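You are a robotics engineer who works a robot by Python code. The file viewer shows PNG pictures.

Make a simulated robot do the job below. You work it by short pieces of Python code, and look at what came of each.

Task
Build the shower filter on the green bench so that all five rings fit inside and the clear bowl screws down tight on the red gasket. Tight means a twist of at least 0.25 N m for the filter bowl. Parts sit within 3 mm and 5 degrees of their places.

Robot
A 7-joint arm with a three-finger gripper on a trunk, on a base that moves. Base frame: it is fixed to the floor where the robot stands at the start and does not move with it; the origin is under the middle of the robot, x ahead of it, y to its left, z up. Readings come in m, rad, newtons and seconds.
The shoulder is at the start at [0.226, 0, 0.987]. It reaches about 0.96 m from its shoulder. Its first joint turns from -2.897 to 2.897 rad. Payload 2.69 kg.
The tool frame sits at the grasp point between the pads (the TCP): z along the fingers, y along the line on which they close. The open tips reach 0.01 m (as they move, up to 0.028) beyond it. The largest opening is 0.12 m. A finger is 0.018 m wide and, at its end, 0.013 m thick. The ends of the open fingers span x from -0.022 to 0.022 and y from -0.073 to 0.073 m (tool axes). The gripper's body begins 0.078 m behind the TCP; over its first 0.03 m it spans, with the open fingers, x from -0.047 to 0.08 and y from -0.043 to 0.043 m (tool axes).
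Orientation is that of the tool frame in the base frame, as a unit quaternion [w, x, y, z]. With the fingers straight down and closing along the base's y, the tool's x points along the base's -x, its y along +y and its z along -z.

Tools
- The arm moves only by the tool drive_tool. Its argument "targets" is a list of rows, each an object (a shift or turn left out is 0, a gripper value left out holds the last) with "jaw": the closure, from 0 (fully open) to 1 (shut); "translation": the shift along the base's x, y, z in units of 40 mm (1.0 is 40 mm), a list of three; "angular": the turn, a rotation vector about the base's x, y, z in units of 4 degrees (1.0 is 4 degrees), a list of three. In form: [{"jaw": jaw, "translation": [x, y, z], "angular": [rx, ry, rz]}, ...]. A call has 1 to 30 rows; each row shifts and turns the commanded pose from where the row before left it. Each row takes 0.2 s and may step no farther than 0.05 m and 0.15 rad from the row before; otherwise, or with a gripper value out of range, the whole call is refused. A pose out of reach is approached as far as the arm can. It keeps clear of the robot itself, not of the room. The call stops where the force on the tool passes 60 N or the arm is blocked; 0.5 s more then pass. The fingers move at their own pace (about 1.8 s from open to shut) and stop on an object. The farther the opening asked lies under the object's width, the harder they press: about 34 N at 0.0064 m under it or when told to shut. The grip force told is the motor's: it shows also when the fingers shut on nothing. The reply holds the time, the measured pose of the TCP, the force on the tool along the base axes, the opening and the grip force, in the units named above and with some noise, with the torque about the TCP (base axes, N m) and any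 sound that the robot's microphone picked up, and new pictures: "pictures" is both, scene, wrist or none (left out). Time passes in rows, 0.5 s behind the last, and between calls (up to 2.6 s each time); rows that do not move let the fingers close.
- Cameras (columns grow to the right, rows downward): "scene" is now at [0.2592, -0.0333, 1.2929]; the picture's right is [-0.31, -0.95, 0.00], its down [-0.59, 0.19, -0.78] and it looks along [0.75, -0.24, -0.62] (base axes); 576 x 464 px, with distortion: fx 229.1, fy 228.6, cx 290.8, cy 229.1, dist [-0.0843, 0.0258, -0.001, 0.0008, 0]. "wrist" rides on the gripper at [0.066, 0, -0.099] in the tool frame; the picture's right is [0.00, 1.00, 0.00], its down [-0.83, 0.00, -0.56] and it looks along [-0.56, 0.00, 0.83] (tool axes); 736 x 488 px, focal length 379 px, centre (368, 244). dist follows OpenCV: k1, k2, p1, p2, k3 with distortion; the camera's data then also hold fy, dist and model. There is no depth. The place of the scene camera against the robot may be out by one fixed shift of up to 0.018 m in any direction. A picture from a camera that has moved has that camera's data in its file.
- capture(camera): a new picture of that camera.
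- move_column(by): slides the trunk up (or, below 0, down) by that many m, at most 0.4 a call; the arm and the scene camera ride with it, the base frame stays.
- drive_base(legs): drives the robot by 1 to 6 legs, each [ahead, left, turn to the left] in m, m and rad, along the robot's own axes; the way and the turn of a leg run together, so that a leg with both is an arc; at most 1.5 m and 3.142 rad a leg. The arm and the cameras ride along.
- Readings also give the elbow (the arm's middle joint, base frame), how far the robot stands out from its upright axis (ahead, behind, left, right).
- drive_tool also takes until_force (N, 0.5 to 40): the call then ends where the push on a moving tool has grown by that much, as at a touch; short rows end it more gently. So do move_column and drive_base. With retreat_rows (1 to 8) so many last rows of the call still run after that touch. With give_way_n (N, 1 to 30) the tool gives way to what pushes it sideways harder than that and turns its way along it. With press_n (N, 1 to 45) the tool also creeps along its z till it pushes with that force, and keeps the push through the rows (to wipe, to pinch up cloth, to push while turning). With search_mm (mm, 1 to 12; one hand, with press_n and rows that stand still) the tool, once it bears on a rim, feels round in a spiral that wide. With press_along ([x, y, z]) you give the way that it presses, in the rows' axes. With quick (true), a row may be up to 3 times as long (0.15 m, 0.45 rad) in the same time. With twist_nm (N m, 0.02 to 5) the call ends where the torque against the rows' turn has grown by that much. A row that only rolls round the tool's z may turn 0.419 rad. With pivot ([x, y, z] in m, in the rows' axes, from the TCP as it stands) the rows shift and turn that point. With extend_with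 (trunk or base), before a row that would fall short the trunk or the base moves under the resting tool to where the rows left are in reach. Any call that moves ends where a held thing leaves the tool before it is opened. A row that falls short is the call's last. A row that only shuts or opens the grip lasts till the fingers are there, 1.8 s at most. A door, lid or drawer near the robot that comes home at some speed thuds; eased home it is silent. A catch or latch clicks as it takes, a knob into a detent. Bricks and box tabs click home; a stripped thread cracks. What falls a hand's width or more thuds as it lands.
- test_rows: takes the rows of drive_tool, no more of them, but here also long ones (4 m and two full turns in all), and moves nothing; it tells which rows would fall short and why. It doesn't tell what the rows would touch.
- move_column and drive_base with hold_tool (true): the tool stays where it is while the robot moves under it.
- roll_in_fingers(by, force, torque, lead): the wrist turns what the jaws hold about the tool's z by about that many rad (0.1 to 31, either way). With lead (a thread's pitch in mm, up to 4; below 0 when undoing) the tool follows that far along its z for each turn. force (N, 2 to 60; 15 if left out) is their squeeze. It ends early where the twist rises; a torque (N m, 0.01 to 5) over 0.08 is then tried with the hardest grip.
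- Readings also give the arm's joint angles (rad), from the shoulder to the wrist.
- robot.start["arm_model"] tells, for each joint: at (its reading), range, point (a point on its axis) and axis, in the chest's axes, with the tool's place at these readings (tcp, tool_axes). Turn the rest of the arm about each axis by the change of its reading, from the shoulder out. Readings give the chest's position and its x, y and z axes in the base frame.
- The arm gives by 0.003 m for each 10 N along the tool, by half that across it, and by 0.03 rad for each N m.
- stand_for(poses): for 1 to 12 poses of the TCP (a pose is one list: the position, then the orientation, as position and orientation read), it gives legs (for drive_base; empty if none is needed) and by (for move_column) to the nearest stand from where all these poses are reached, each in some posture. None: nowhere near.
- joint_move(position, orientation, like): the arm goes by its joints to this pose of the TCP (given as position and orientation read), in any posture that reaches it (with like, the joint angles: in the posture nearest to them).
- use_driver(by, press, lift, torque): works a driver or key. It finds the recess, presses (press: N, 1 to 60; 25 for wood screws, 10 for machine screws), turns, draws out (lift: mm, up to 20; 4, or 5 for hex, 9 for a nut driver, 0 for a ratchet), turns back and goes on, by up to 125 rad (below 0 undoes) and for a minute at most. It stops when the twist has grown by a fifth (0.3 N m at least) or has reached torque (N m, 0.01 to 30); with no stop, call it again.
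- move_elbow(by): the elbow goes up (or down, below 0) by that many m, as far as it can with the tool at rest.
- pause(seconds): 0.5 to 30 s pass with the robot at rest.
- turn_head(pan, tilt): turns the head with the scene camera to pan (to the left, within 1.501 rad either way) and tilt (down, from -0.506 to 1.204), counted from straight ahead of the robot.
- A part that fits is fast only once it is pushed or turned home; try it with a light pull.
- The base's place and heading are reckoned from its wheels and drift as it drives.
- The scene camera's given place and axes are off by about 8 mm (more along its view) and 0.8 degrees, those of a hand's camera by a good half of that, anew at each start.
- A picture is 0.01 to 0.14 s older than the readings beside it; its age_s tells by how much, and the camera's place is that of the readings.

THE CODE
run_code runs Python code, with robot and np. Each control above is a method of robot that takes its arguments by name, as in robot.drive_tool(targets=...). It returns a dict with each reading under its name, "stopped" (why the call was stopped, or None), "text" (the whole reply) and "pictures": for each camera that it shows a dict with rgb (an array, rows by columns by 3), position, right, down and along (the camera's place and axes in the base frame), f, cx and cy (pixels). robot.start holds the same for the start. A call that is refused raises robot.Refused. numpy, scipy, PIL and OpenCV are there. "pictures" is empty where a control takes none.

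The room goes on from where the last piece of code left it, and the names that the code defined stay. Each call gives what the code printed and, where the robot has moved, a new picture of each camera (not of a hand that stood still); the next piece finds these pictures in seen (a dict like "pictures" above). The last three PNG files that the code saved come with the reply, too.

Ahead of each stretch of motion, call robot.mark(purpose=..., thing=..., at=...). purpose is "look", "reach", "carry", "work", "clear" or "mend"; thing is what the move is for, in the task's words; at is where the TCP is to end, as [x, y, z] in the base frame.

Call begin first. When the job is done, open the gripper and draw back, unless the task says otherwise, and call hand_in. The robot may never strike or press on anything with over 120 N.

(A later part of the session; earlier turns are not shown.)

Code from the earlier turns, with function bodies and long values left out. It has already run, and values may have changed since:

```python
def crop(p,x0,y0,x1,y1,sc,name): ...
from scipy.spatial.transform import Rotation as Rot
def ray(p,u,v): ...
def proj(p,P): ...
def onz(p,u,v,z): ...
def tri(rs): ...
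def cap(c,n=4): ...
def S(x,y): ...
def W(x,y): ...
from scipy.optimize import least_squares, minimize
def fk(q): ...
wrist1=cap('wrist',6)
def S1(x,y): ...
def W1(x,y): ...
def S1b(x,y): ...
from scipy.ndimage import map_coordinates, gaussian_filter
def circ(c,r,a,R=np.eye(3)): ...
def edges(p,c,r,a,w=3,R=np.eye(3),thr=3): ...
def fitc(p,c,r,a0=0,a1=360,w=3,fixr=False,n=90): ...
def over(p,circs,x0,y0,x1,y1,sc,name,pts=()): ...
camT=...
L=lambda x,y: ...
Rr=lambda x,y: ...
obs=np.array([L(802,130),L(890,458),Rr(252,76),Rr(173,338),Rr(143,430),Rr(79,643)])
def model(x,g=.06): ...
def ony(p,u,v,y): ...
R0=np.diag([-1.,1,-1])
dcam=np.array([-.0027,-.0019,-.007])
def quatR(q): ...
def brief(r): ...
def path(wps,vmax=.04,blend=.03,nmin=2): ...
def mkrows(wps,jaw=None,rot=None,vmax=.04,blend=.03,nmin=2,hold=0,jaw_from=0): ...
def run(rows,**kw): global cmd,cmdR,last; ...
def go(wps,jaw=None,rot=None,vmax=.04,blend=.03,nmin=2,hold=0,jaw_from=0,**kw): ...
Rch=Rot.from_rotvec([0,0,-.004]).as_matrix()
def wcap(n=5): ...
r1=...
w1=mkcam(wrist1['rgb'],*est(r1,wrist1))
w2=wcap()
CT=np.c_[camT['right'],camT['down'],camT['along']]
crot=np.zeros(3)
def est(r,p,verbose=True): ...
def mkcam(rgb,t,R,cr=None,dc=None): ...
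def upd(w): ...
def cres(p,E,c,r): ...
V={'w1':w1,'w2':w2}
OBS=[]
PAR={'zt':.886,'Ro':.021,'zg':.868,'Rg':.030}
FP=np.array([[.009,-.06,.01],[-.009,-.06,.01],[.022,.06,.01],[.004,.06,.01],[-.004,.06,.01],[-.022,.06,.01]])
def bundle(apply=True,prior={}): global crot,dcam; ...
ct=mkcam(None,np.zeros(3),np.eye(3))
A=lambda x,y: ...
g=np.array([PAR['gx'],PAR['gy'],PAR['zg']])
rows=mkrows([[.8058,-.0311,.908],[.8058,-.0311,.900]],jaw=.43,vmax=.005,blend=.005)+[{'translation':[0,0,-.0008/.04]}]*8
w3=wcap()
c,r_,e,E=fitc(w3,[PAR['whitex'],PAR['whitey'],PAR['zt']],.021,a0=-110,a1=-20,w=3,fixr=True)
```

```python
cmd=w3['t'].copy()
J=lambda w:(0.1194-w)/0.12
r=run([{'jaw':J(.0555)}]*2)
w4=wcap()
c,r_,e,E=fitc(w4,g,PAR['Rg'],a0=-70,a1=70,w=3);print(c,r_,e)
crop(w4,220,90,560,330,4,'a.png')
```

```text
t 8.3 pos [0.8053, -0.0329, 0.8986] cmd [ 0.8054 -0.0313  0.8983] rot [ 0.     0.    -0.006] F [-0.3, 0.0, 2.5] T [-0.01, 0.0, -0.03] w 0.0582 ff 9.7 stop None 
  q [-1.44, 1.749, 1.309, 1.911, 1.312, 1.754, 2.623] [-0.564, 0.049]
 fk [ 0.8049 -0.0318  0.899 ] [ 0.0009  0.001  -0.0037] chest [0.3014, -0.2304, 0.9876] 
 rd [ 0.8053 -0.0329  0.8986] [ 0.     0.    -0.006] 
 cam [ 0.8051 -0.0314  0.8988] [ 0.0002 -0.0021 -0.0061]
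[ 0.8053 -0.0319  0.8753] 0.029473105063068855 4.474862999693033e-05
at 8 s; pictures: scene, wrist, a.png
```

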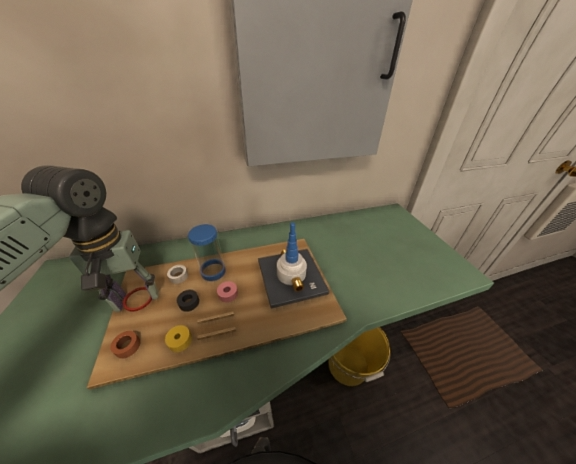

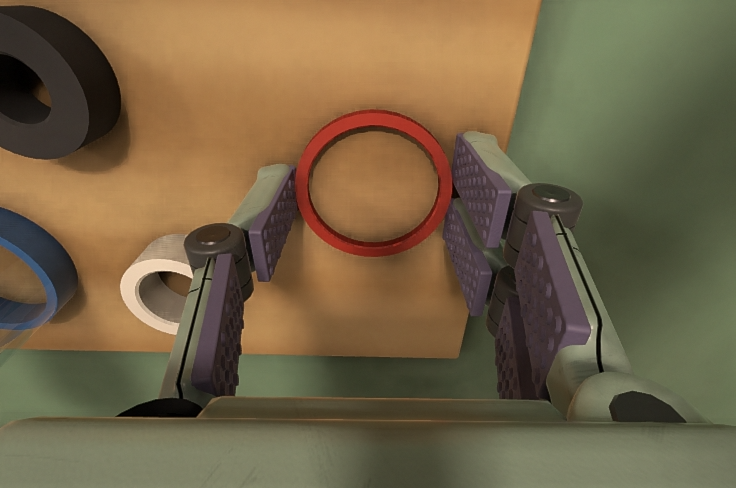

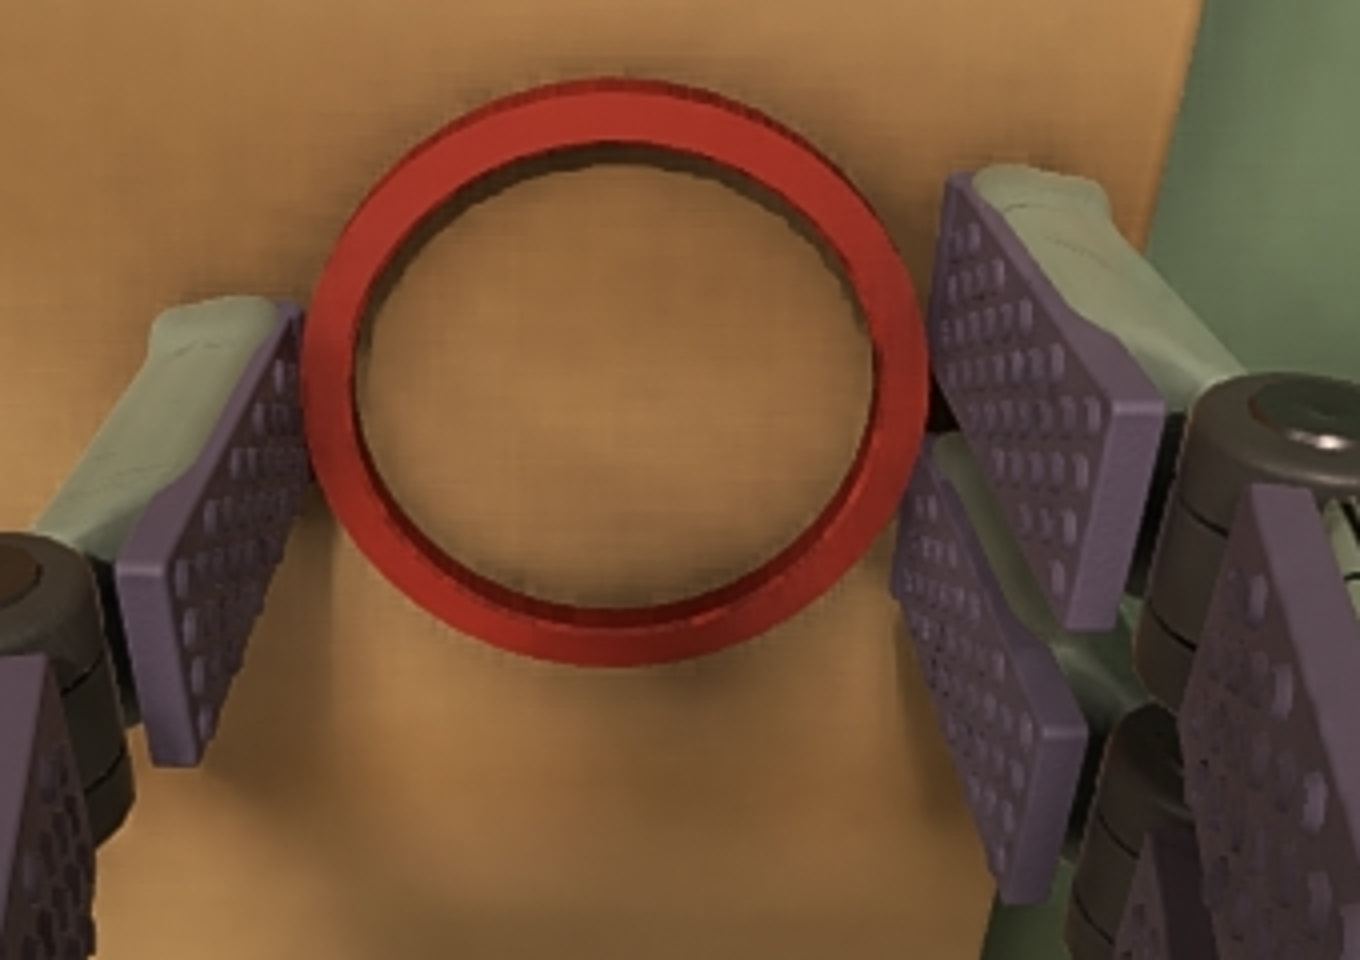

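```python
robot.mark(purpose='carry',thing='red gasket',at=[.78,-.374,1.075])
r=go([[.8054,-.0313,.97],[.785,-.13,1.075],[.78,-.30,1.075]],blend=.06)
w5=wcap();sc5=cap('scene',6)
crop(w5,0,0,736,430,2,'a.png')
```

```text
t 11.1 pos [0.7801, -0.3018, 1.0744] cmd [ 0.78  -0.3    1.075] rot [ 0.002 -0.002 -0.002] F [-0.7, 0.7, -0.3] T [0.02, 0.01, -0.01] w 0.0582 ff 9.6 stop None 
  q [-0.92, 2.096, 1.063, 1.799, 0.913, 1.874, 2.018] [-0.564, 0.049]
 fk [ 0.7806 -0.3013  1.0748] [ 0.002   0.0015 -0.0022] chest [0.3016, -0.2303, 0.9876] 
 rd [ 0.7801 -0.3018  1.0744] [ 0.002 -0.002 -0.002] 
 cam [ 0.7807 -0.3009  1.0751] [ 0.0032 -0.0007 -0.0042]
at 11 s; pictures: scene, wrist, a.png
```

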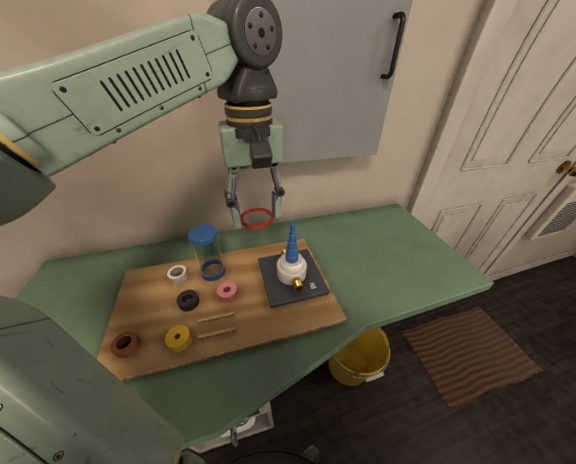

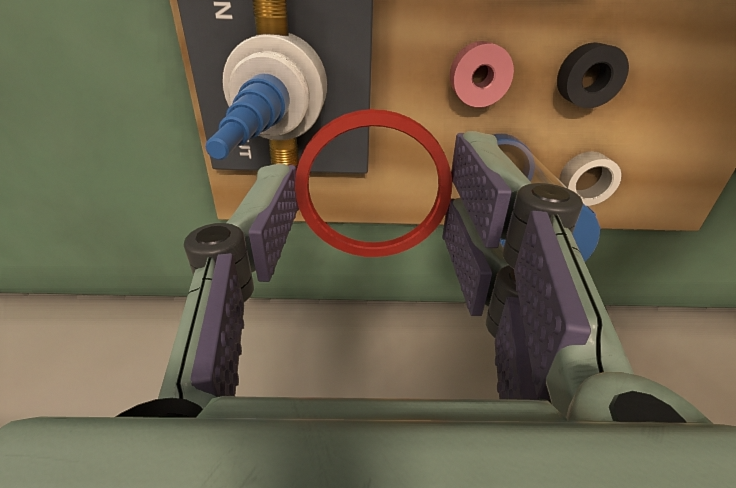

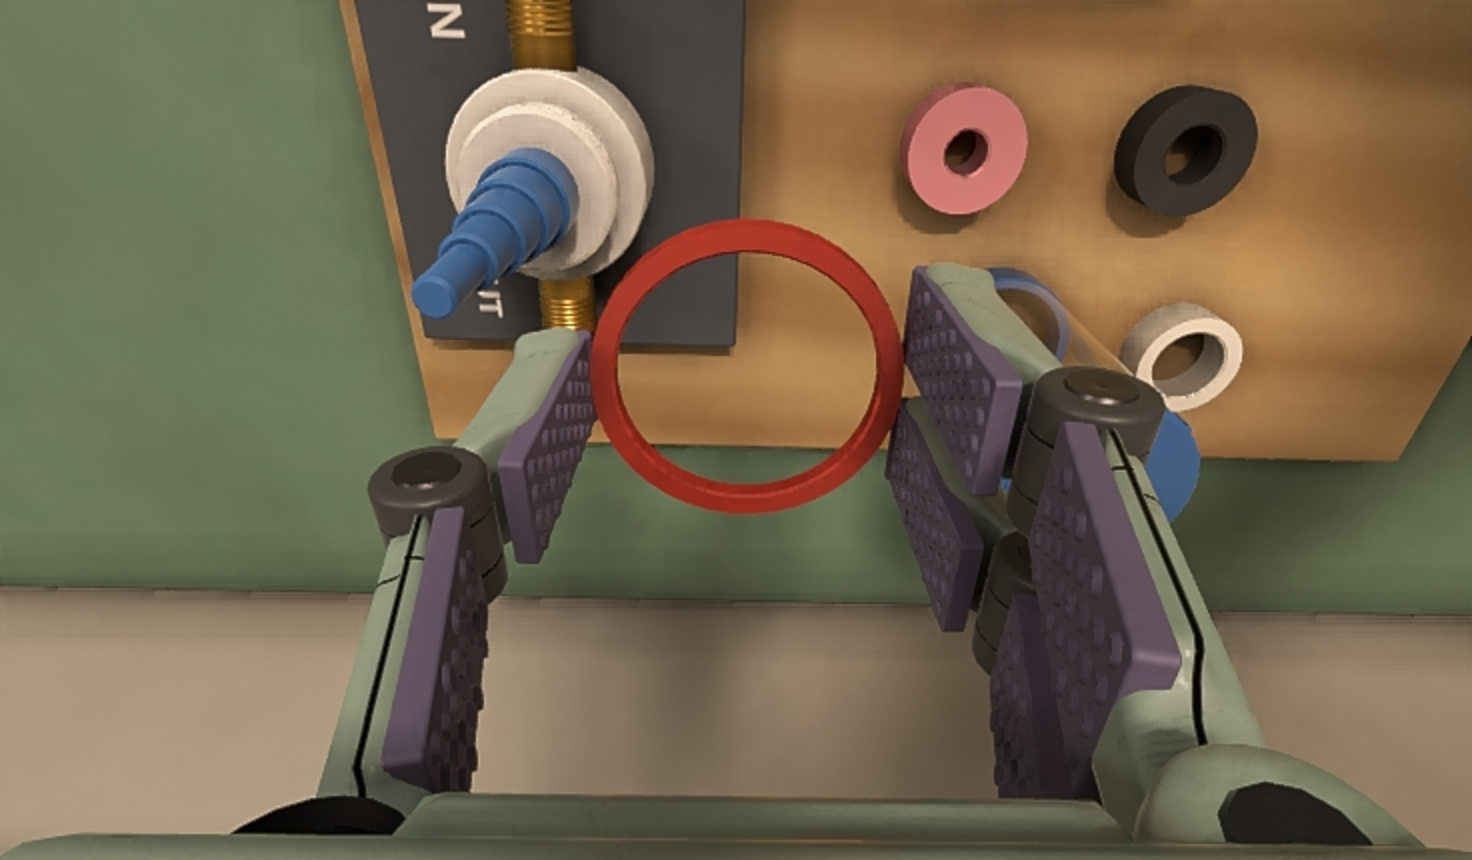

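```python
V['w5']=w5
for n,uv,a0,a1 in[('black',(597,75),0,360),('white',(594,181),-50,240),('pink',(483,75),0,360)]:
    c,r_,e,E=fitc(w5,onz(w5,*uv,PAR['zt']),.021,a0=a0,a1=a1,w=2.5);print(n,c,r_,e);OBS.append(('w5',E,n+'x',n+'y','zt','Ro'))
PAR['pinkx'],PAR['pinky']=c[:2]
bundle()
for z in(1.015,1.02,1.025,1.03):print(onz(w5,215.5,148.5,z))
crop(w5,195,20,340,170,8,'a.png')
```

```text
black [ 0.767  -0.1393  0.8885] 0.020981349319677146 5.2714092474117485e-05
white [ 0.8484 -0.1137  0.8885] 0.021146610989170672 6.950827726381024e-05
pink [ 0.767  -0.2211  0.8885] 0.02104498606992738 4.867087941699301e-05
cost 60.51187665847858 crot [ 0.0041  0.0027 -0.0115] [0.0009 0.0012 0.0013] dcam [-0.0035 -0.0021 -0.0074] [0.0003 0.0003 0.0004]
{'zt': (0.8883, 0.5), 'Ro': (0.021, 0.0), 'zg': (0.8744, 0.8), 'Rg': (0.0297, 0.1), 'yellowx': (0.6864, 0.3), 'yellowy': (-0.1237, 0.3), 'blackx': (0.7673, 0.4), 'blacky': (-0.1391, 0.3), 'brownx': (0.7004, 0.3), 'browny': (-0.031, 0.3), 'whitex': (0.8488, 0.4), 'whitey': (-0.1139, 0.3), 'gx': (0.806, 0.4), 'gy': (-0.0307, 0.3), 'pinkx': (0.7671, 0.4), 'pinky': (-0.2209, 0.3)}
[ 0.7768 -0.3719  1.015 ]
[ 0.775  -0.3699  1.02  ]
[ 0.7733 -0.3678  1.025 ]
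[ 0.7715 -0.3658  1.03  ]
at 11 s; pictures: a.png
```

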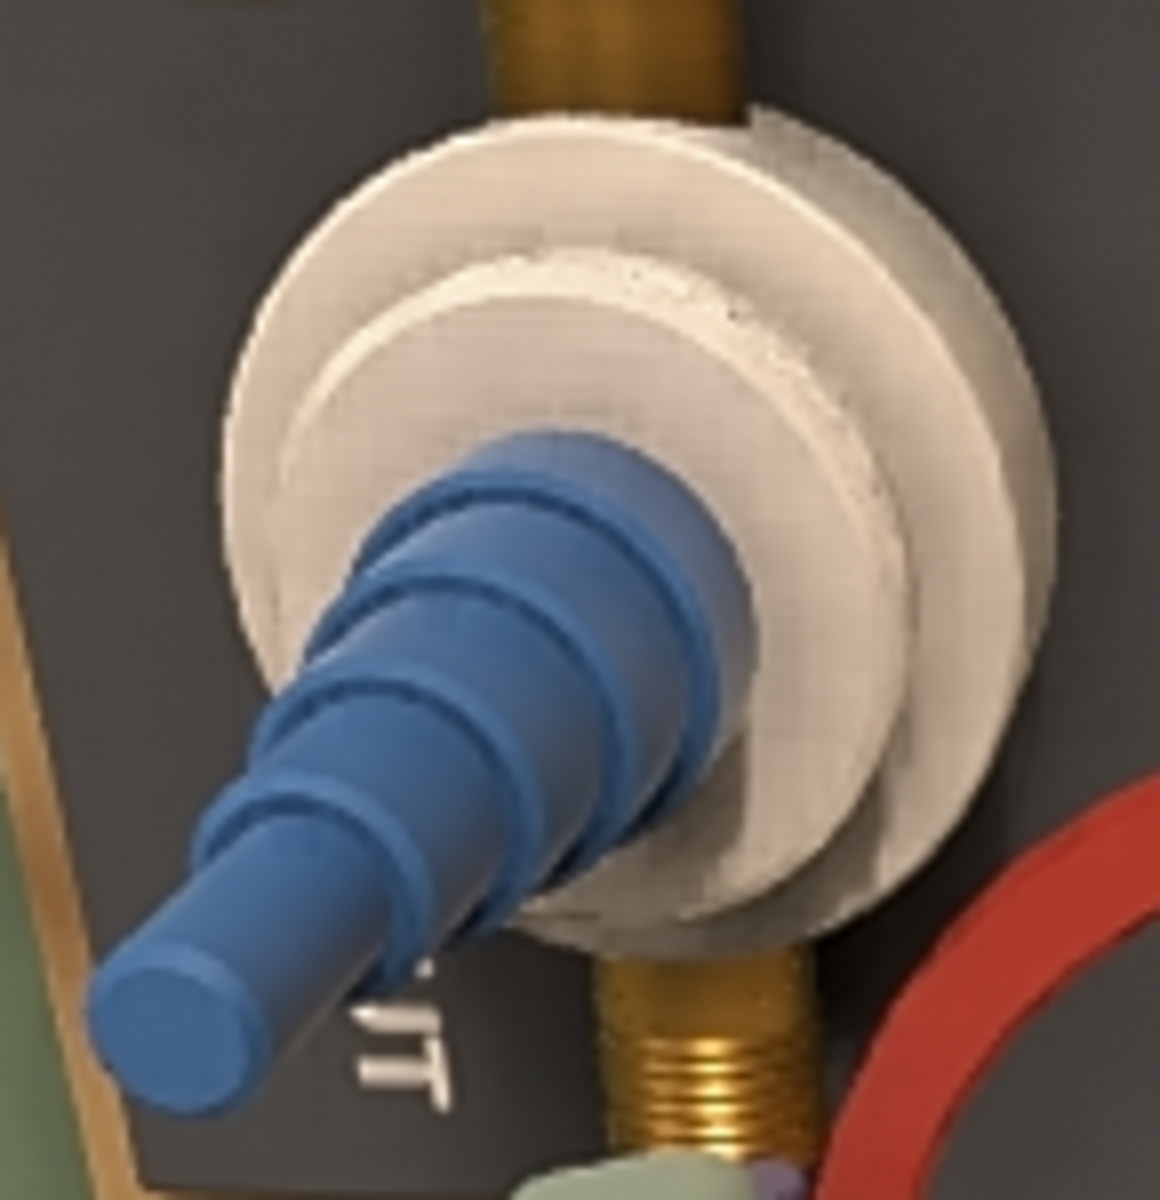

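```python
robot.mark(purpose='carry',thing='red gasket',at=[.776,-.371,1.02])
r=go([[.7755,-.370,1.075],[.7755,-.370,1.02]],blend=.02,vmax=.03)
w6=wcap()
crop(w6,270,40,480,280,5,'a.png')
```

```text
t 12.8 pos [0.7728, -0.3711, 1.0192] cmd [ 0.7755 -0.37    1.02  ] rot [ 0.    -0.002 -0.006] F [1.0, 0.2, 0.1] T [0.01, -0.02, 0.01] w 0.0582 ff 9.3 stop None 
  q [-0.745, 2.037, 1.154, 1.888, 0.988, 1.777, 1.836] [-0.564, 0.049]
 fk [ 0.7745 -0.3704  1.02  ] [ 0.0017 -0.0007 -0.0033] chest [0.3017, -0.2303, 0.9886] 
 rd [ 0.7728 -0.3711  1.0192] [ 0.    -0.002 -0.006] 
 cam [ 0.7741 -0.3712  1.0196] [ 0.0011 -0.0007 -0.0052]
at 13 s; pictures: scene, wrist, a.png
```

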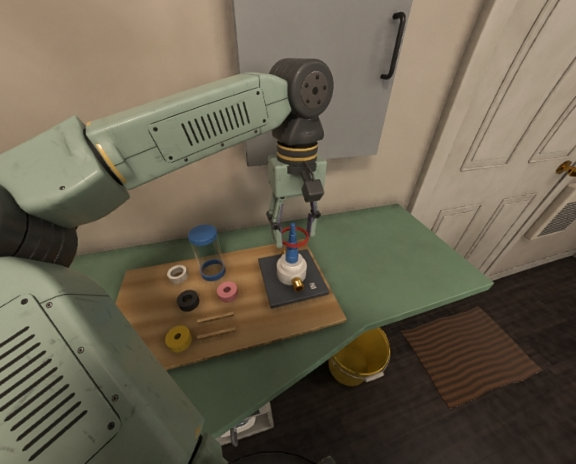

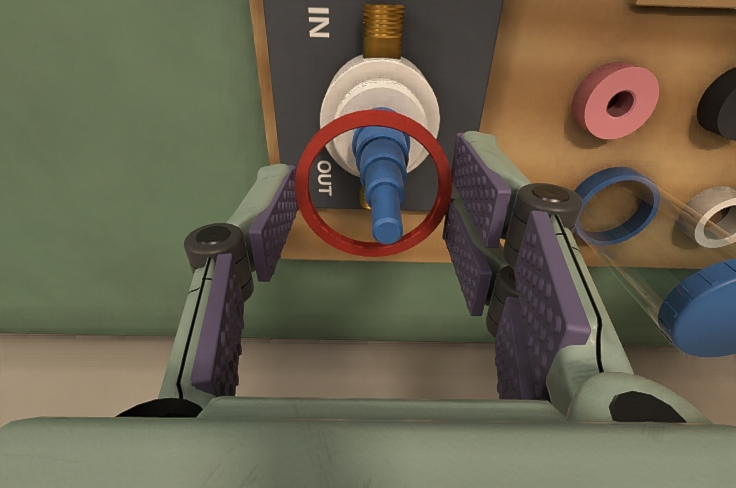

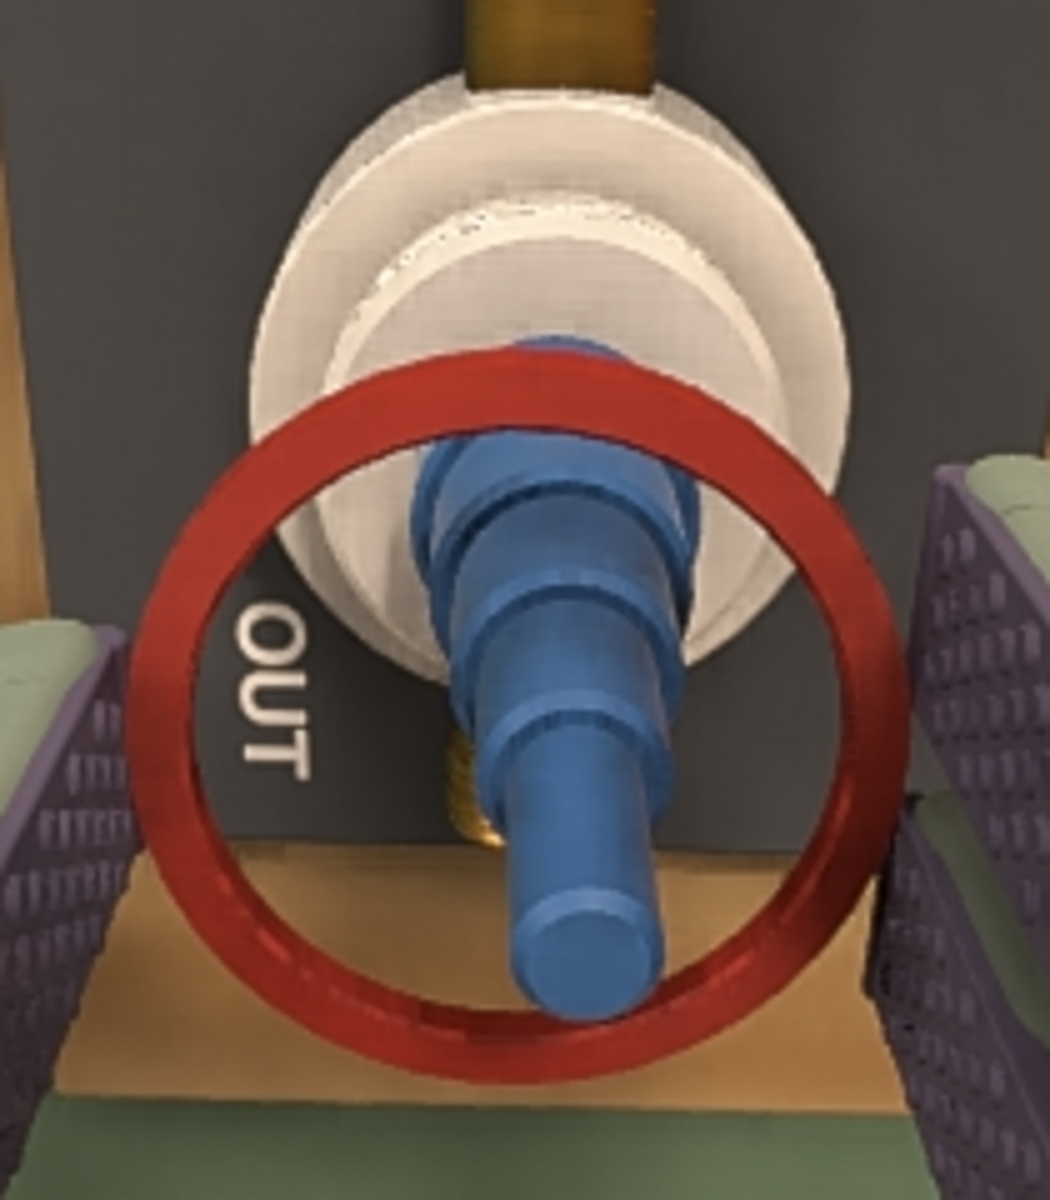

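```python
B5=lambda x,y:(195+x/8-.5,20+y/8-.5)
B6=lambda x,y:(270+x/5-.5,40+y/5-.5)
tip,e=tri([ray(w5,*B5(170,1036)),ray(w6,*B6(588,964))]);print(tip,e)
def fitzr(obs,xy,z0,r0):
    f=lambda x:np.concatenate([cres(w,np.array(E,float),np.r_[xy,x[0]],x[1]) for w,E in obs])
    res=least_squares(f,[z0,r0],x_scale=1e-3);return res.x,np.abs(res.fun).max()
feat={'sh':([(222,480),(300,250),(480,125),(1025,620),(900,300),(880,900)],[(250,410),(850,390),(550,98),(310,590),(760,620)]),
'nt':([(520,293),(800,440),(875,620),(330,390)],[(560,236),(400,305),(720,310),(775,400)]),
's0':([(560,430),(760,640),(700,510)],[(555,336)]),
's1':([(500,465),(720,680),(650,530)],[(412,525),(700,525)]),
's2':([(450,555),(637,740),(570,600)],[(560,462),(432,580),(692,580)]),
's3':([(380,657),(545,830),(252,750)],[(565,567),(452,670),(683,670)]),
's4':([(300,772),(434,910),(194,855)],[(575,690),(478,775),(672,775)])}
cs=[]
for k,(a,b) in feat.items():
    x,e=fitzr([(w5,[B5(*u) for u in a]),(w6,[B6(*u) for u in b])],tip[:2],.93,.02);print(k,x,e);cs.append((np.r_[tip[:2],x[0]],x[1]))
cs+=[(tip,.0036),(tip-[0,0,.001],.0045)]
over(w5,cs,195,20,340,170,8,'a.png');over(w6,cs,300,40,460,260,6,'b.png')
crop(w6,560,150,736,370,6,'c.png')
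```

```text
[ 0.7728 -0.367   1.0266] [np.float64(0.0001586191874930324), np.float64(0.00015861918749289435)]
sh [0.9142 0.0331] 1.5347178638419439
nt [0.9323 0.0235] 1.0406617524580082
s0 [0.9342 0.0146] 1.1522192293479168
s1 [0.947  0.0139] 0.1784235851094526
s2 [0.9639 0.0116] 0.8411805656526771
s3 [-210564.9754   86465.1739] 16.45793908871963
s4 [0.7867 0.0985] 12.107165827787414
at 13 s; pictures: a.png, b.png, c.png
```

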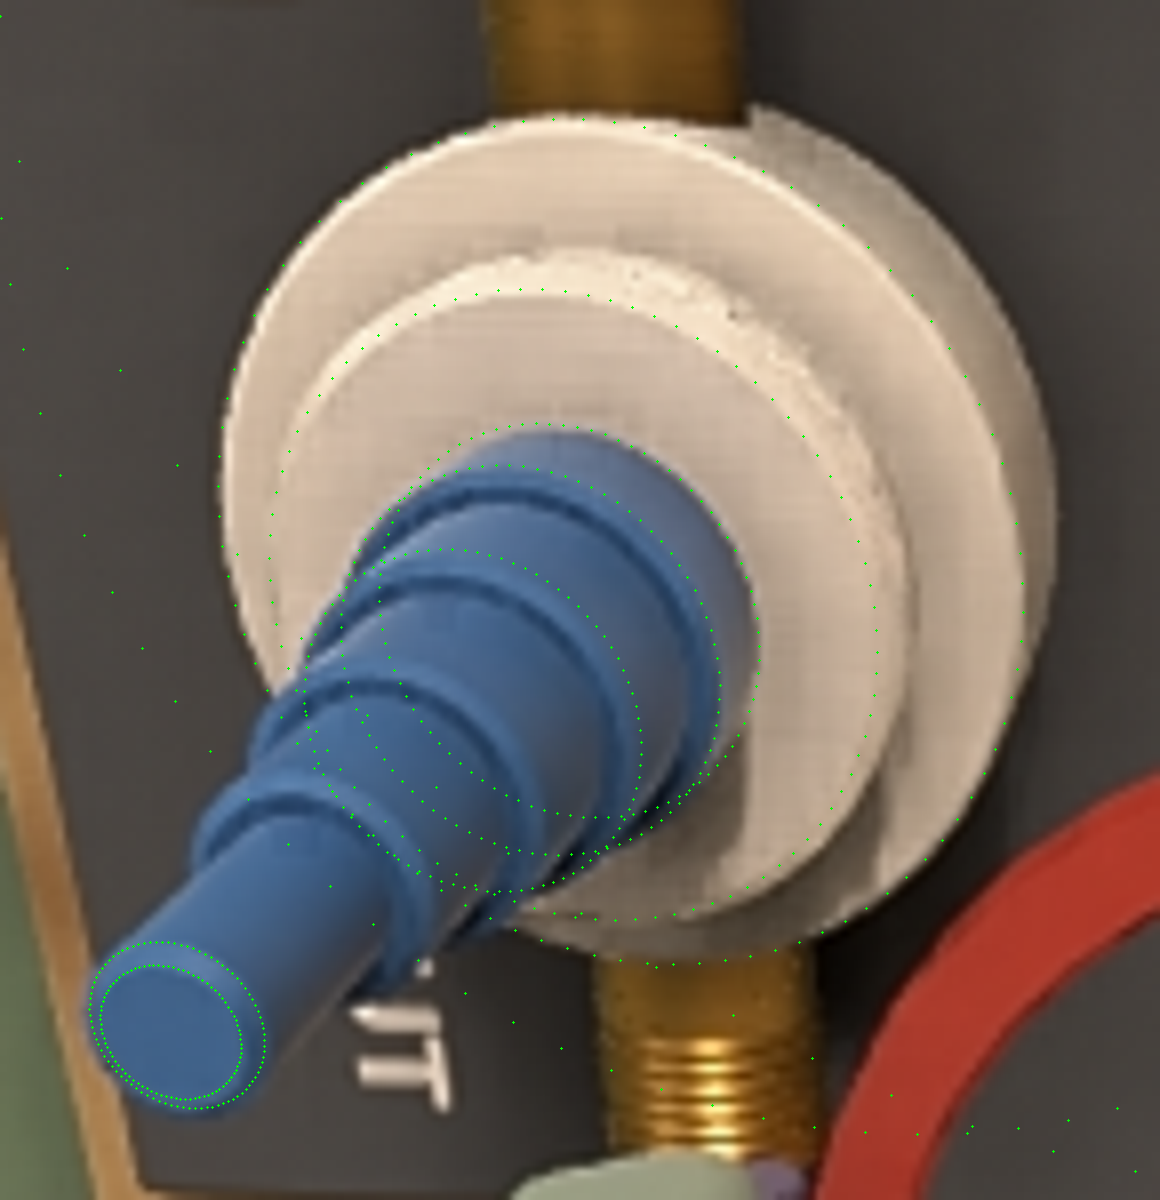

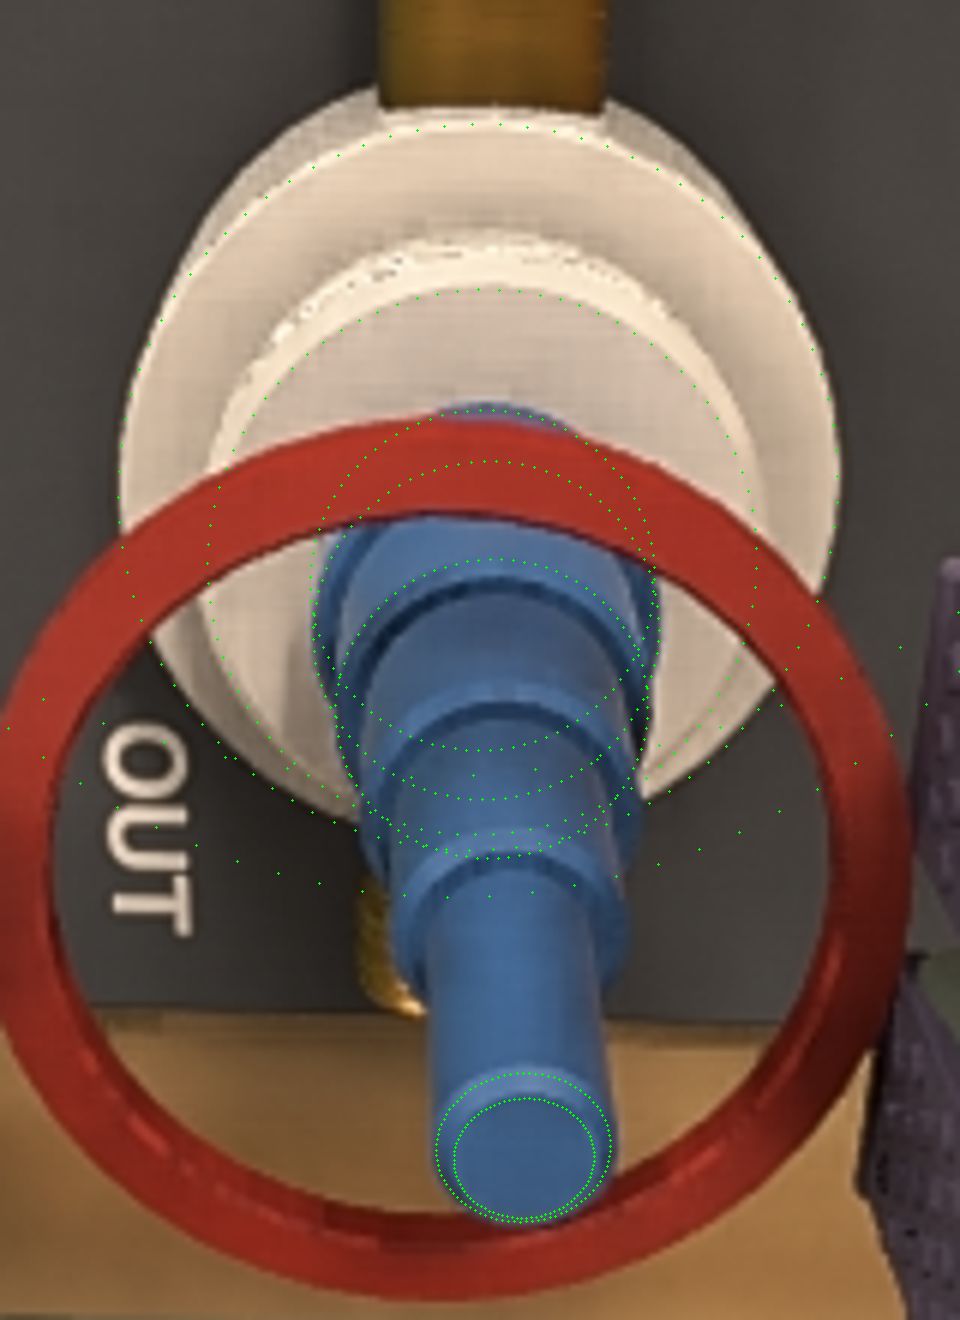

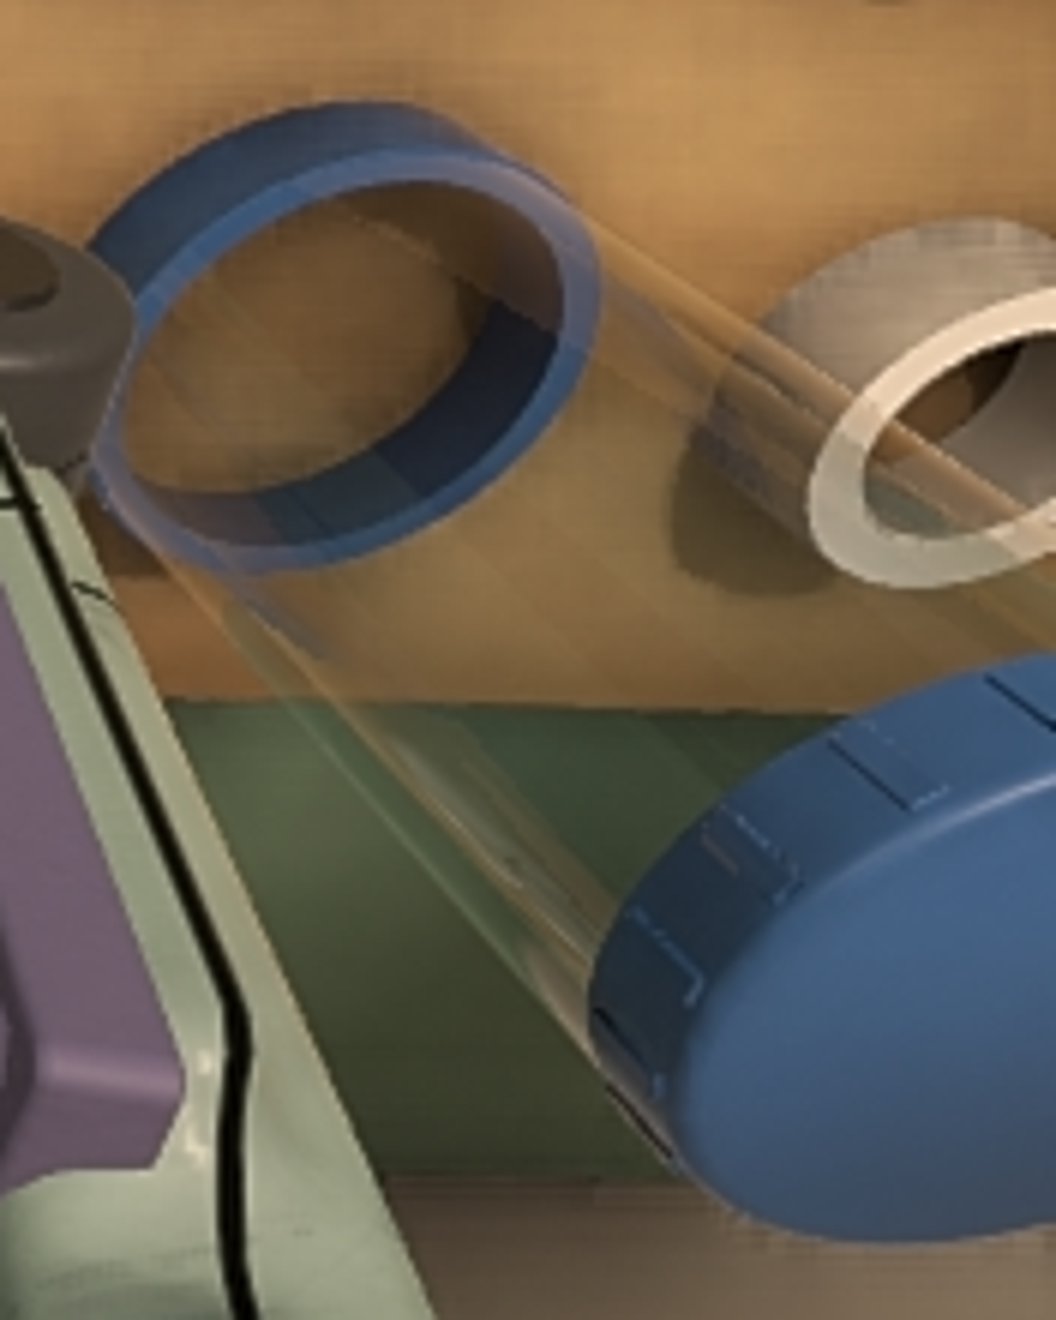

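```python
V['w6']=w6
c,r_,e,E=fitc(w6,[PAR['pinkx'],PAR['pinky'],PAR['zt']],.021,w=2.5);print(c,r_,e);OBS.append(('w6',E,'pinkx','pinky','zt','Ro'))
PAR.update(sx=tip[0],sy=tip[1],ztip=1.0256,Rtip=.0047,zsh=.914,Rsh=.033)
for v in('w5','w6'):
    c,r_,e,E=fitc(V[v],[tip[0],tip[1],1.0256],.0047,a0=-120 if v=='w5' else -80,a1=40 if v=='w5' else 80,w=1.5,n=30);print(v,c,r_,e);OBS.append((v,E,'sx','sy','ztip','Rtip'))
c,r_,e,E=fitc(w5,[tip[0],tip[1],.914],.033,a0=-170,a1=45,w=2);print(c,r_,e);OBS.append(('w5',E,'sx','sy','zsh','Rsh'))
E=edges(w6,[tip[0],tip[1],.914],.033,np.radians(np.r_[np.linspace(-100,-75,12),np.linspace(-55,-30,12),np.linspace(32,50,10),np.linspace(72,100,12)]),2);OBS.append(('w6',E,'sx','sy','zsh','Rsh'))
bundle()
def held(w,zoff,R_,a0=-70,a1=70,ww=4):
    # top outer circle of the held part, height found from its known radius
    c=w['t']-[0,0,zoff];r_=R_
    c,r_,e,E=fitc(w,c,R_,a0=a0,a1=a1,w=ww)
    c=w['position']+(c-w['position'])*R_/r_
    return c,e
for w in(w4,w5,w6):
    upd(w);c,e=held(w,.0235,PAR['Rg'],-110,110);print(c-w['t'],e)
```

```text
[ 0.7663 -0.2208  0.8883] 0.021086237466838905 3.9402174664452186e-05
w5 [ 0.7732 -0.3676  1.0256] 0.004208290580701847 2.8269302161475565e-05
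w6 [ 0.7726 -0.3669  1.0256] 0.004913930601228317 4.294739933613078e-05
[ 0.7727 -0.3669  0.914 ] 0.03311555205261318 6.488642727243976e-05
cost 110.22001392871637 crot [ 0.0042  0.0017 -0.0104] [0.0008 0.0007 0.0009] dcam [-0.0034 -0.002  -0.0074] [0.0003 0.0003 0.0004]
{'zt': (0.8883, 0.5), 'Ro': (0.021, 0.0), 'zg': (0.8744, 0.7), 'Rg': (0.0297, 0.1), 'yellowx': (0.6863, 0.3), 'yellowy': (-0.1236, 0.3), 'blackx': (0.7671, 0.3), 'blacky': (-0.1391, 0.3), 'brownx': (0.7004, 0.3), 'browny': (-0.0308, 0.3), 'whitex': (0.8487, 0.4), 'whitey': (-0.114, 0.3), 'gx': (0.806, 0.4), 'gy': (-0.0308, 0.3), 'pinkx': (0.7668, 0.3), 'pinky': (-0.2209, 0.3), 'sx': (0.7722, 0.4), 'sy': (-0.3669, 0.3), 'ztip': (1.0265, 0.6), 'Rtip': (0.0047, 0.1), 'zsh': (0.9141, 0.7), 'Rsh': (0.0331, 0.1)}
[ 0.0006  0.     -0.0246] 4.215136937461318e-05
[ 0.0006  0.0001 -0.0247] 4.343591205381234e-05
[ 0.0006  0.     -0.0246] 3.6468459950485255e-05
at 13 s; pictures: none, as the robot has not moved
```

```python
robot.mark(purpose='carry',thing='red gasket',at=[.772,-.367,.952])
cmd=(cmd+w6['t'])/2
r=go([[.772,-.3669,1.0],[.772,-.3669,.964]],vmax=.02,blend=.01)
w7=wcap();print(w7['t'])
sp=lambda z:np.array([PAR['sx'],PAR['sy'],z])
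print(fitc(w7,sp(PAR['ztip']),.0047,a0=-80,a1=80,w=3)[:3])
over(w7,[(sp(PAR['zsh']),PAR['Rsh']),(sp(.931),.0235),(sp(PAR['ztip']),.0047)],250,70,500,430,3.6,'a.png')
```

```text
t 14.0 pos [0.7721, -0.3665, 0.9636] cmd [ 0.772  -0.3669  0.964 ] rot [ 0.    -0.002 -0.006] F [-0.4, 0.6, -0.8] T [-0.01, -0.02, 0.01] w 0.0582 ff 9.3 stop None 
  q [-0.771, 1.977, 1.229, 2.0, 1.058, 1.688, 1.81] [-0.564, 0.049]
 fk [ 0.7723 -0.3665  0.9632] [ 0.0014  0.0004 -0.0029] chest [0.3007, -0.2299, 0.9868] 
 rd [ 0.7721 -0.3665  0.9636] [ 0.    -0.002 -0.006] 
 cam [ 0.7726 -0.3667  0.9643] [ 0.0007 -0.0013 -0.0054]
[ 0.7724 -0.3666  0.9639]
(array([ 0.7711, -0.367 ,  1.0265]), np.float64(0.004923640342958536), np.float64(0.00010059570694418091))
at 14 s; pictures: scene, wrist, a.png
```

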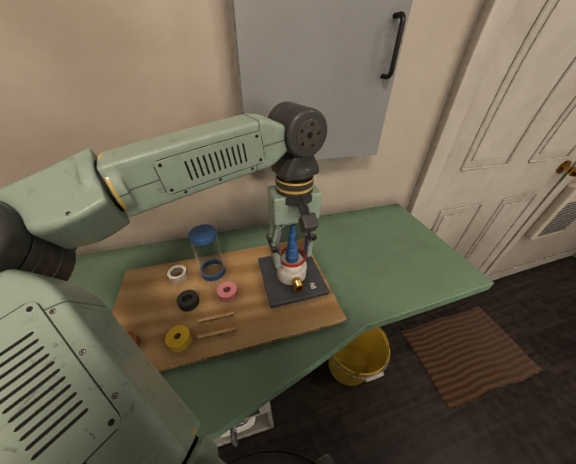

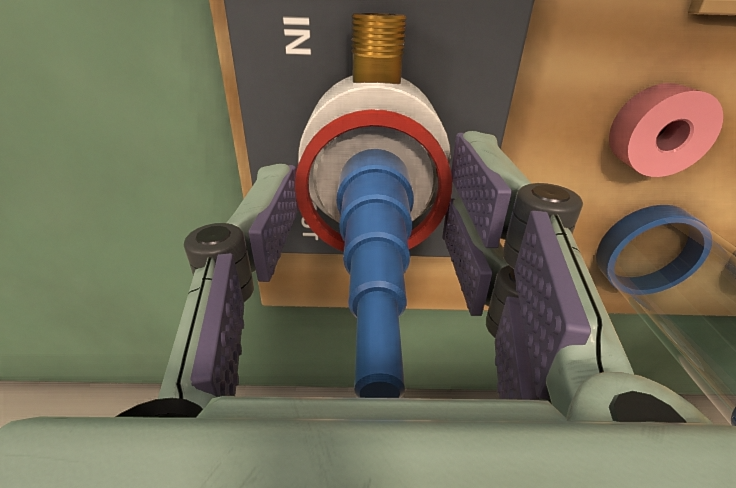

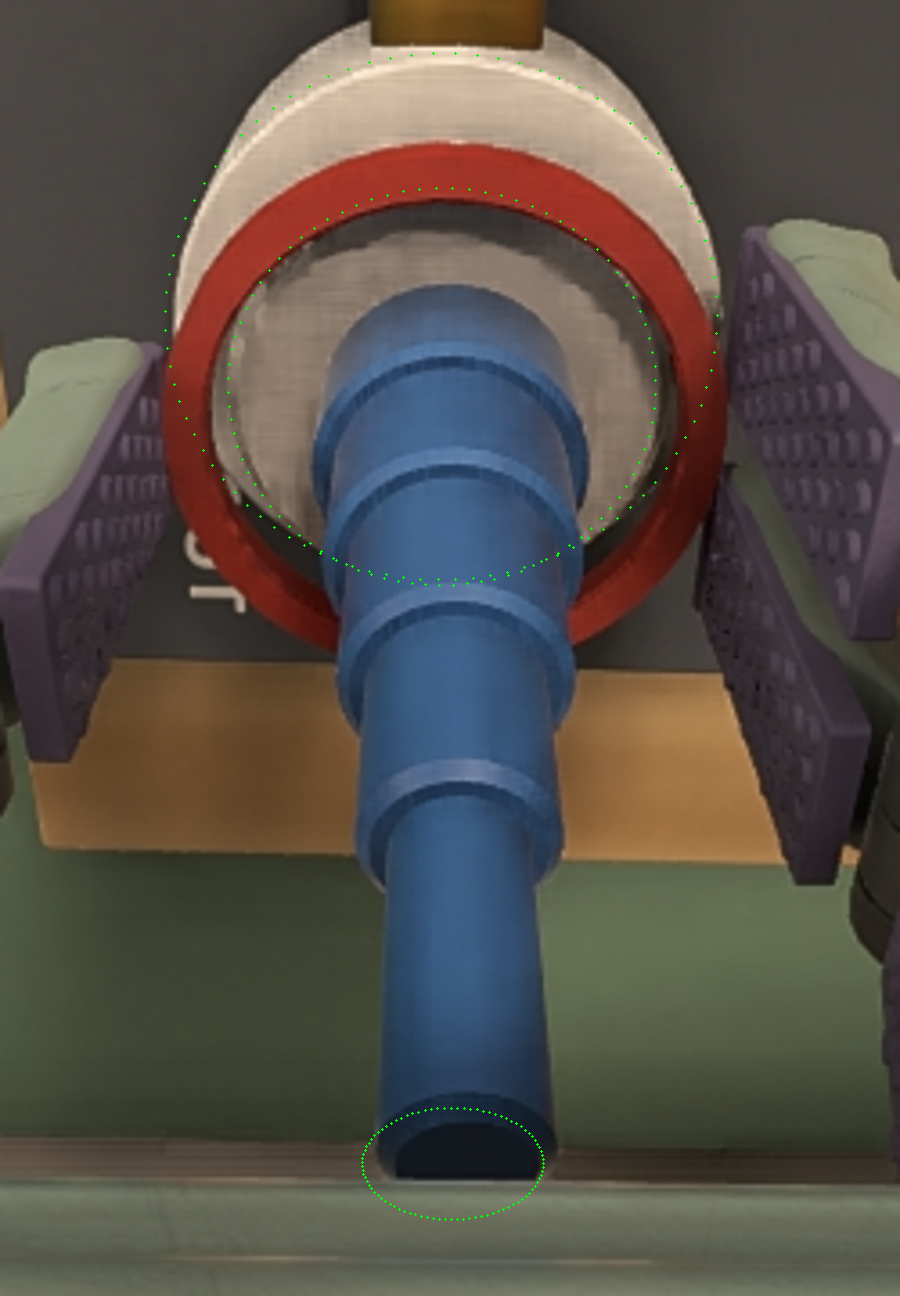

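```python
V['w7']=w7
def ridge(p,c,r,a,w=3):
    uv=proj(p,circ(c,r,a));t=proj(p,circ(c,r,a+1e-3))-uv;t/=np.linalg.norm(t,axis=1)[:,None];n=np.c_[t[:,1],-t[:,0]]
    ss=np.arange(-w-2,w+2.01,.1);im=gaussian_filter(np.asarray(p['rgb'],float).mean(2),.6);out=[]
    for u,nn in zip(uv,n):
        pts=u+ss[:,None]*nn;pr=map_coordinates(im,[pts[:,1],pts[:,0]],order=2)
        g=pr[40:]+pr[:-40]-2*pr[20:-20];i=np.argmax(g)
        if 0<i<len(g)-1 and g[i]>6:out.append(u+nn*ss[20+i])
    return np.array(out)
for k,(z,rr) in enumerate([(.948,.0125),(.965,.010),(.982,.0077),(.999,.0053)]):
    PAR['z%d'%k]=z;PAR['r%d'%k]=rr
    for v in('w5','w6','w7'):
        E=ridge(V[v],sp(z),rr,np.radians(np.linspace(90,270,30)-(45 if v=='w5' else 0)),4);print(k,v,len(E),np.median(cres(V[v],E,sp(z),rr)));OBS.append((v,E,'sx','sy','z%d'%k,'r%d'%k))
E=edges(w7,sp(.914)+[.0005,.0007,0],.033,np.radians(np.r_[np.linspace(-110,-72,14),np.linspace(80,110,14)]),2.5);OBS.append(('w7',E,'sx','sy','zsh','Rsh'))
c,r_,e,E=fitc(w7,[PAR['pinkx'],PAR['pinky'],PAR['zt']],.021,w=3);print(c,r_,e);OBS.append(('w7',E,'pinkx','pinky','zt','Ro'))
def bundle(apply=True,prior={},show=()):
    global crot,dcam
    ks=list(PAR);vs=list(V)
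    def f(x,sat):
        P=dict(zip(ks,x[6:]));dv=x[6+len(ks):].reshape(-1,6);out=[]
        cams={v:mkcam(None,V[v]['t']+d[:3],Rot.from_rotvec(d[3:]).as_matrix()@V[v]['R'],x[:3],x[3:6]) for v,d in zip(vs,dv)}
        for v,E,a,b,c,r in OBS:
            e=cres(cams[v],E,np.array([P[a],P[b],P[c]]),P[r]);e=e/np.sqrt(1+(e/sat)**2);out.append(e/.12/np.sqrt(len(E)/3))
        out.append((proj(mkcam(None,np.zeros(3),np.eye(3),x[:3],x[3:6]),FP)-obs).ravel()/1.5)
        out+=[(dv[:,:3]/.0003).ravel(),(dv[:,3:]/.0008).ravel(),x[:3]/.008,x[3:6]/.005]
        out+=[[(P[k]-m)/sd] for k,(m,sd) in prior.items()]
        return np.concatenate(out)
    res=least_squares(f,np.r_[crot,dcam,[PAR[k] for k in ks],np.zeros(6*len(vs))],x_scale=1e-3,args=(10,))
    res=least_squares(f,res.x,x_scale=1e-3,args=(.7,))
    sd=np.sqrt(np.diag(np.linalg.pinv(res.jac.T@res.jac)))
    print('cost',res.cost,'crot',res.x[:3],sd[:3],'dcam',res.x[3:6],sd[3:6])
    print({k:(round(float(v),4),round(float(e*1000),1)) for k,v,e in zip(ks,res.x[6:],sd[6:])})
    dv=res.x[6+len(ks):].reshape(-1,6);print(dict(zip(vs,np.round(dv*1000,1))))
    if apply:
        crot=res.x[:3].copy();dcam=res.x[3:6].copy();PAR.update(zip(ks,res.x[6:]))
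        for v,d in zip(V.values(),dv):upd(v);v['tb']=v['t']+d[:3];v['b']=mkcam(v['rgb'],v['tb'],Rot.from_rotvec(d[3:]).as_matrix()@v['R'])
bundle()
c,e=held(w7['b'],.0235,PAR['Rg'],30,110);print(c,w7['tb'])
c,e=held(w6['b'],.0235,PAR['Rg'],-110,110);print(c-w6['tb'])
over(w7['b'],[(sp(PAR['zsh']),PAR['Rsh']),(sp(.931),.0235),(sp(PAR['ztip']),.0047)]+[(sp(PAR['z%d'%k]),PAR['r%d'%k]) for k in range(4)],250,70,500,430,3.6,'a.png')
```

```text
0 w5 30 -1.1414130171110135
0 w6 19 -0.0978792856095967
0 w7 27 -1.161787729653195
1 w5 28 -1.2693401720643291
1 w6 29 -0.6016393636871246
1 w7 28 -2.0921401975903304
2 w5 28 -2.270496964612577
2 w6 29 -1.7395926048707189
2 w7 21 0.29941664114519656
3 w5 30 -3.2696119889033595
3 w6 26 -2.809400632613552
3 w7 28 0.2845049658085179
[ 0.7666 -0.221   0.8883] 0.02092436879987915 3.053579640054614e-05
cost 314.0586142155271 crot [ 0.0033  0.0024 -0.0105] [0.0009 0.0007 0.0008] dcam [-0.0033 -0.0021 -0.0074] [0.0003 0.0003 0.0004]
{'zt': (0.8882, 0.5), 'Ro': (0.021, 0.0), 'zg': (0.8744, 0.8), 'Rg': (0.0297, 0.2), 'yellowx': (0.6864, 0.3), 'yellowy': (-0.1235, 0.3), 'blackx': (0.7672, 0.3), 'blacky': (-0.139, 0.3), 'brownx': (0.7005, 0.3), 'browny': (-0.0308, 0.3), 'whitex': (0.8488, 0.4), 'whitey': (-0.1139, 0.3), 'gx': (0.806, 0.5), 'gy': (-0.0307, 0.3), 'pinkx': (0.7669, 0.3), 'pinky': (-0.2208, 0.3), 'sx': (0.7725, 0.4), 'sy': (-0.3666, 0.3), 'ztip': (1.0258, 0.5), 'Rtip': (0.0048, 0.1), 'zsh': (0.9137, 0.7), 'Rsh': (0.0331, 0.1), 'z0': (0.9493, 0.6), 'r0': (0.0125, 0.1), 'z1': (0.9671, 0.6), 'r1': (0.0101, 0.1), 'z2': (0.9851, 0.5), 'r2': (0.0079, 0.1), 'z3': (0.9985, 0.5), 'r3': (0.0045, 0.1)}
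{'w1': array([-0.3,  0.6, -0.1,  0.5,  0.3,  0.8]), 'w2': array([ 0.2,  0.1, -0. , -0.1, -0.1,  0.2]), 'w3': array([-0. , -0.5, -0. , -0.1,  0.1, -0.1]), 'w5': array([-0.3,  0.1, -0.2,  0.1, -0. , -1. ]), 'w6': array([ 0.3,  0.3, -0.5, -0.4, -0.9,  0. ]), 'w7': array([ 0. , -0.6,  0.8,  0.1,  0.6,  0.1])}
[ 0.7716 -0.3679  0.9428] [ 0.7725 -0.3672  0.9647]
[ 0.0007 -0.     -0.0246]
at 14 s; pictures: a.png
```

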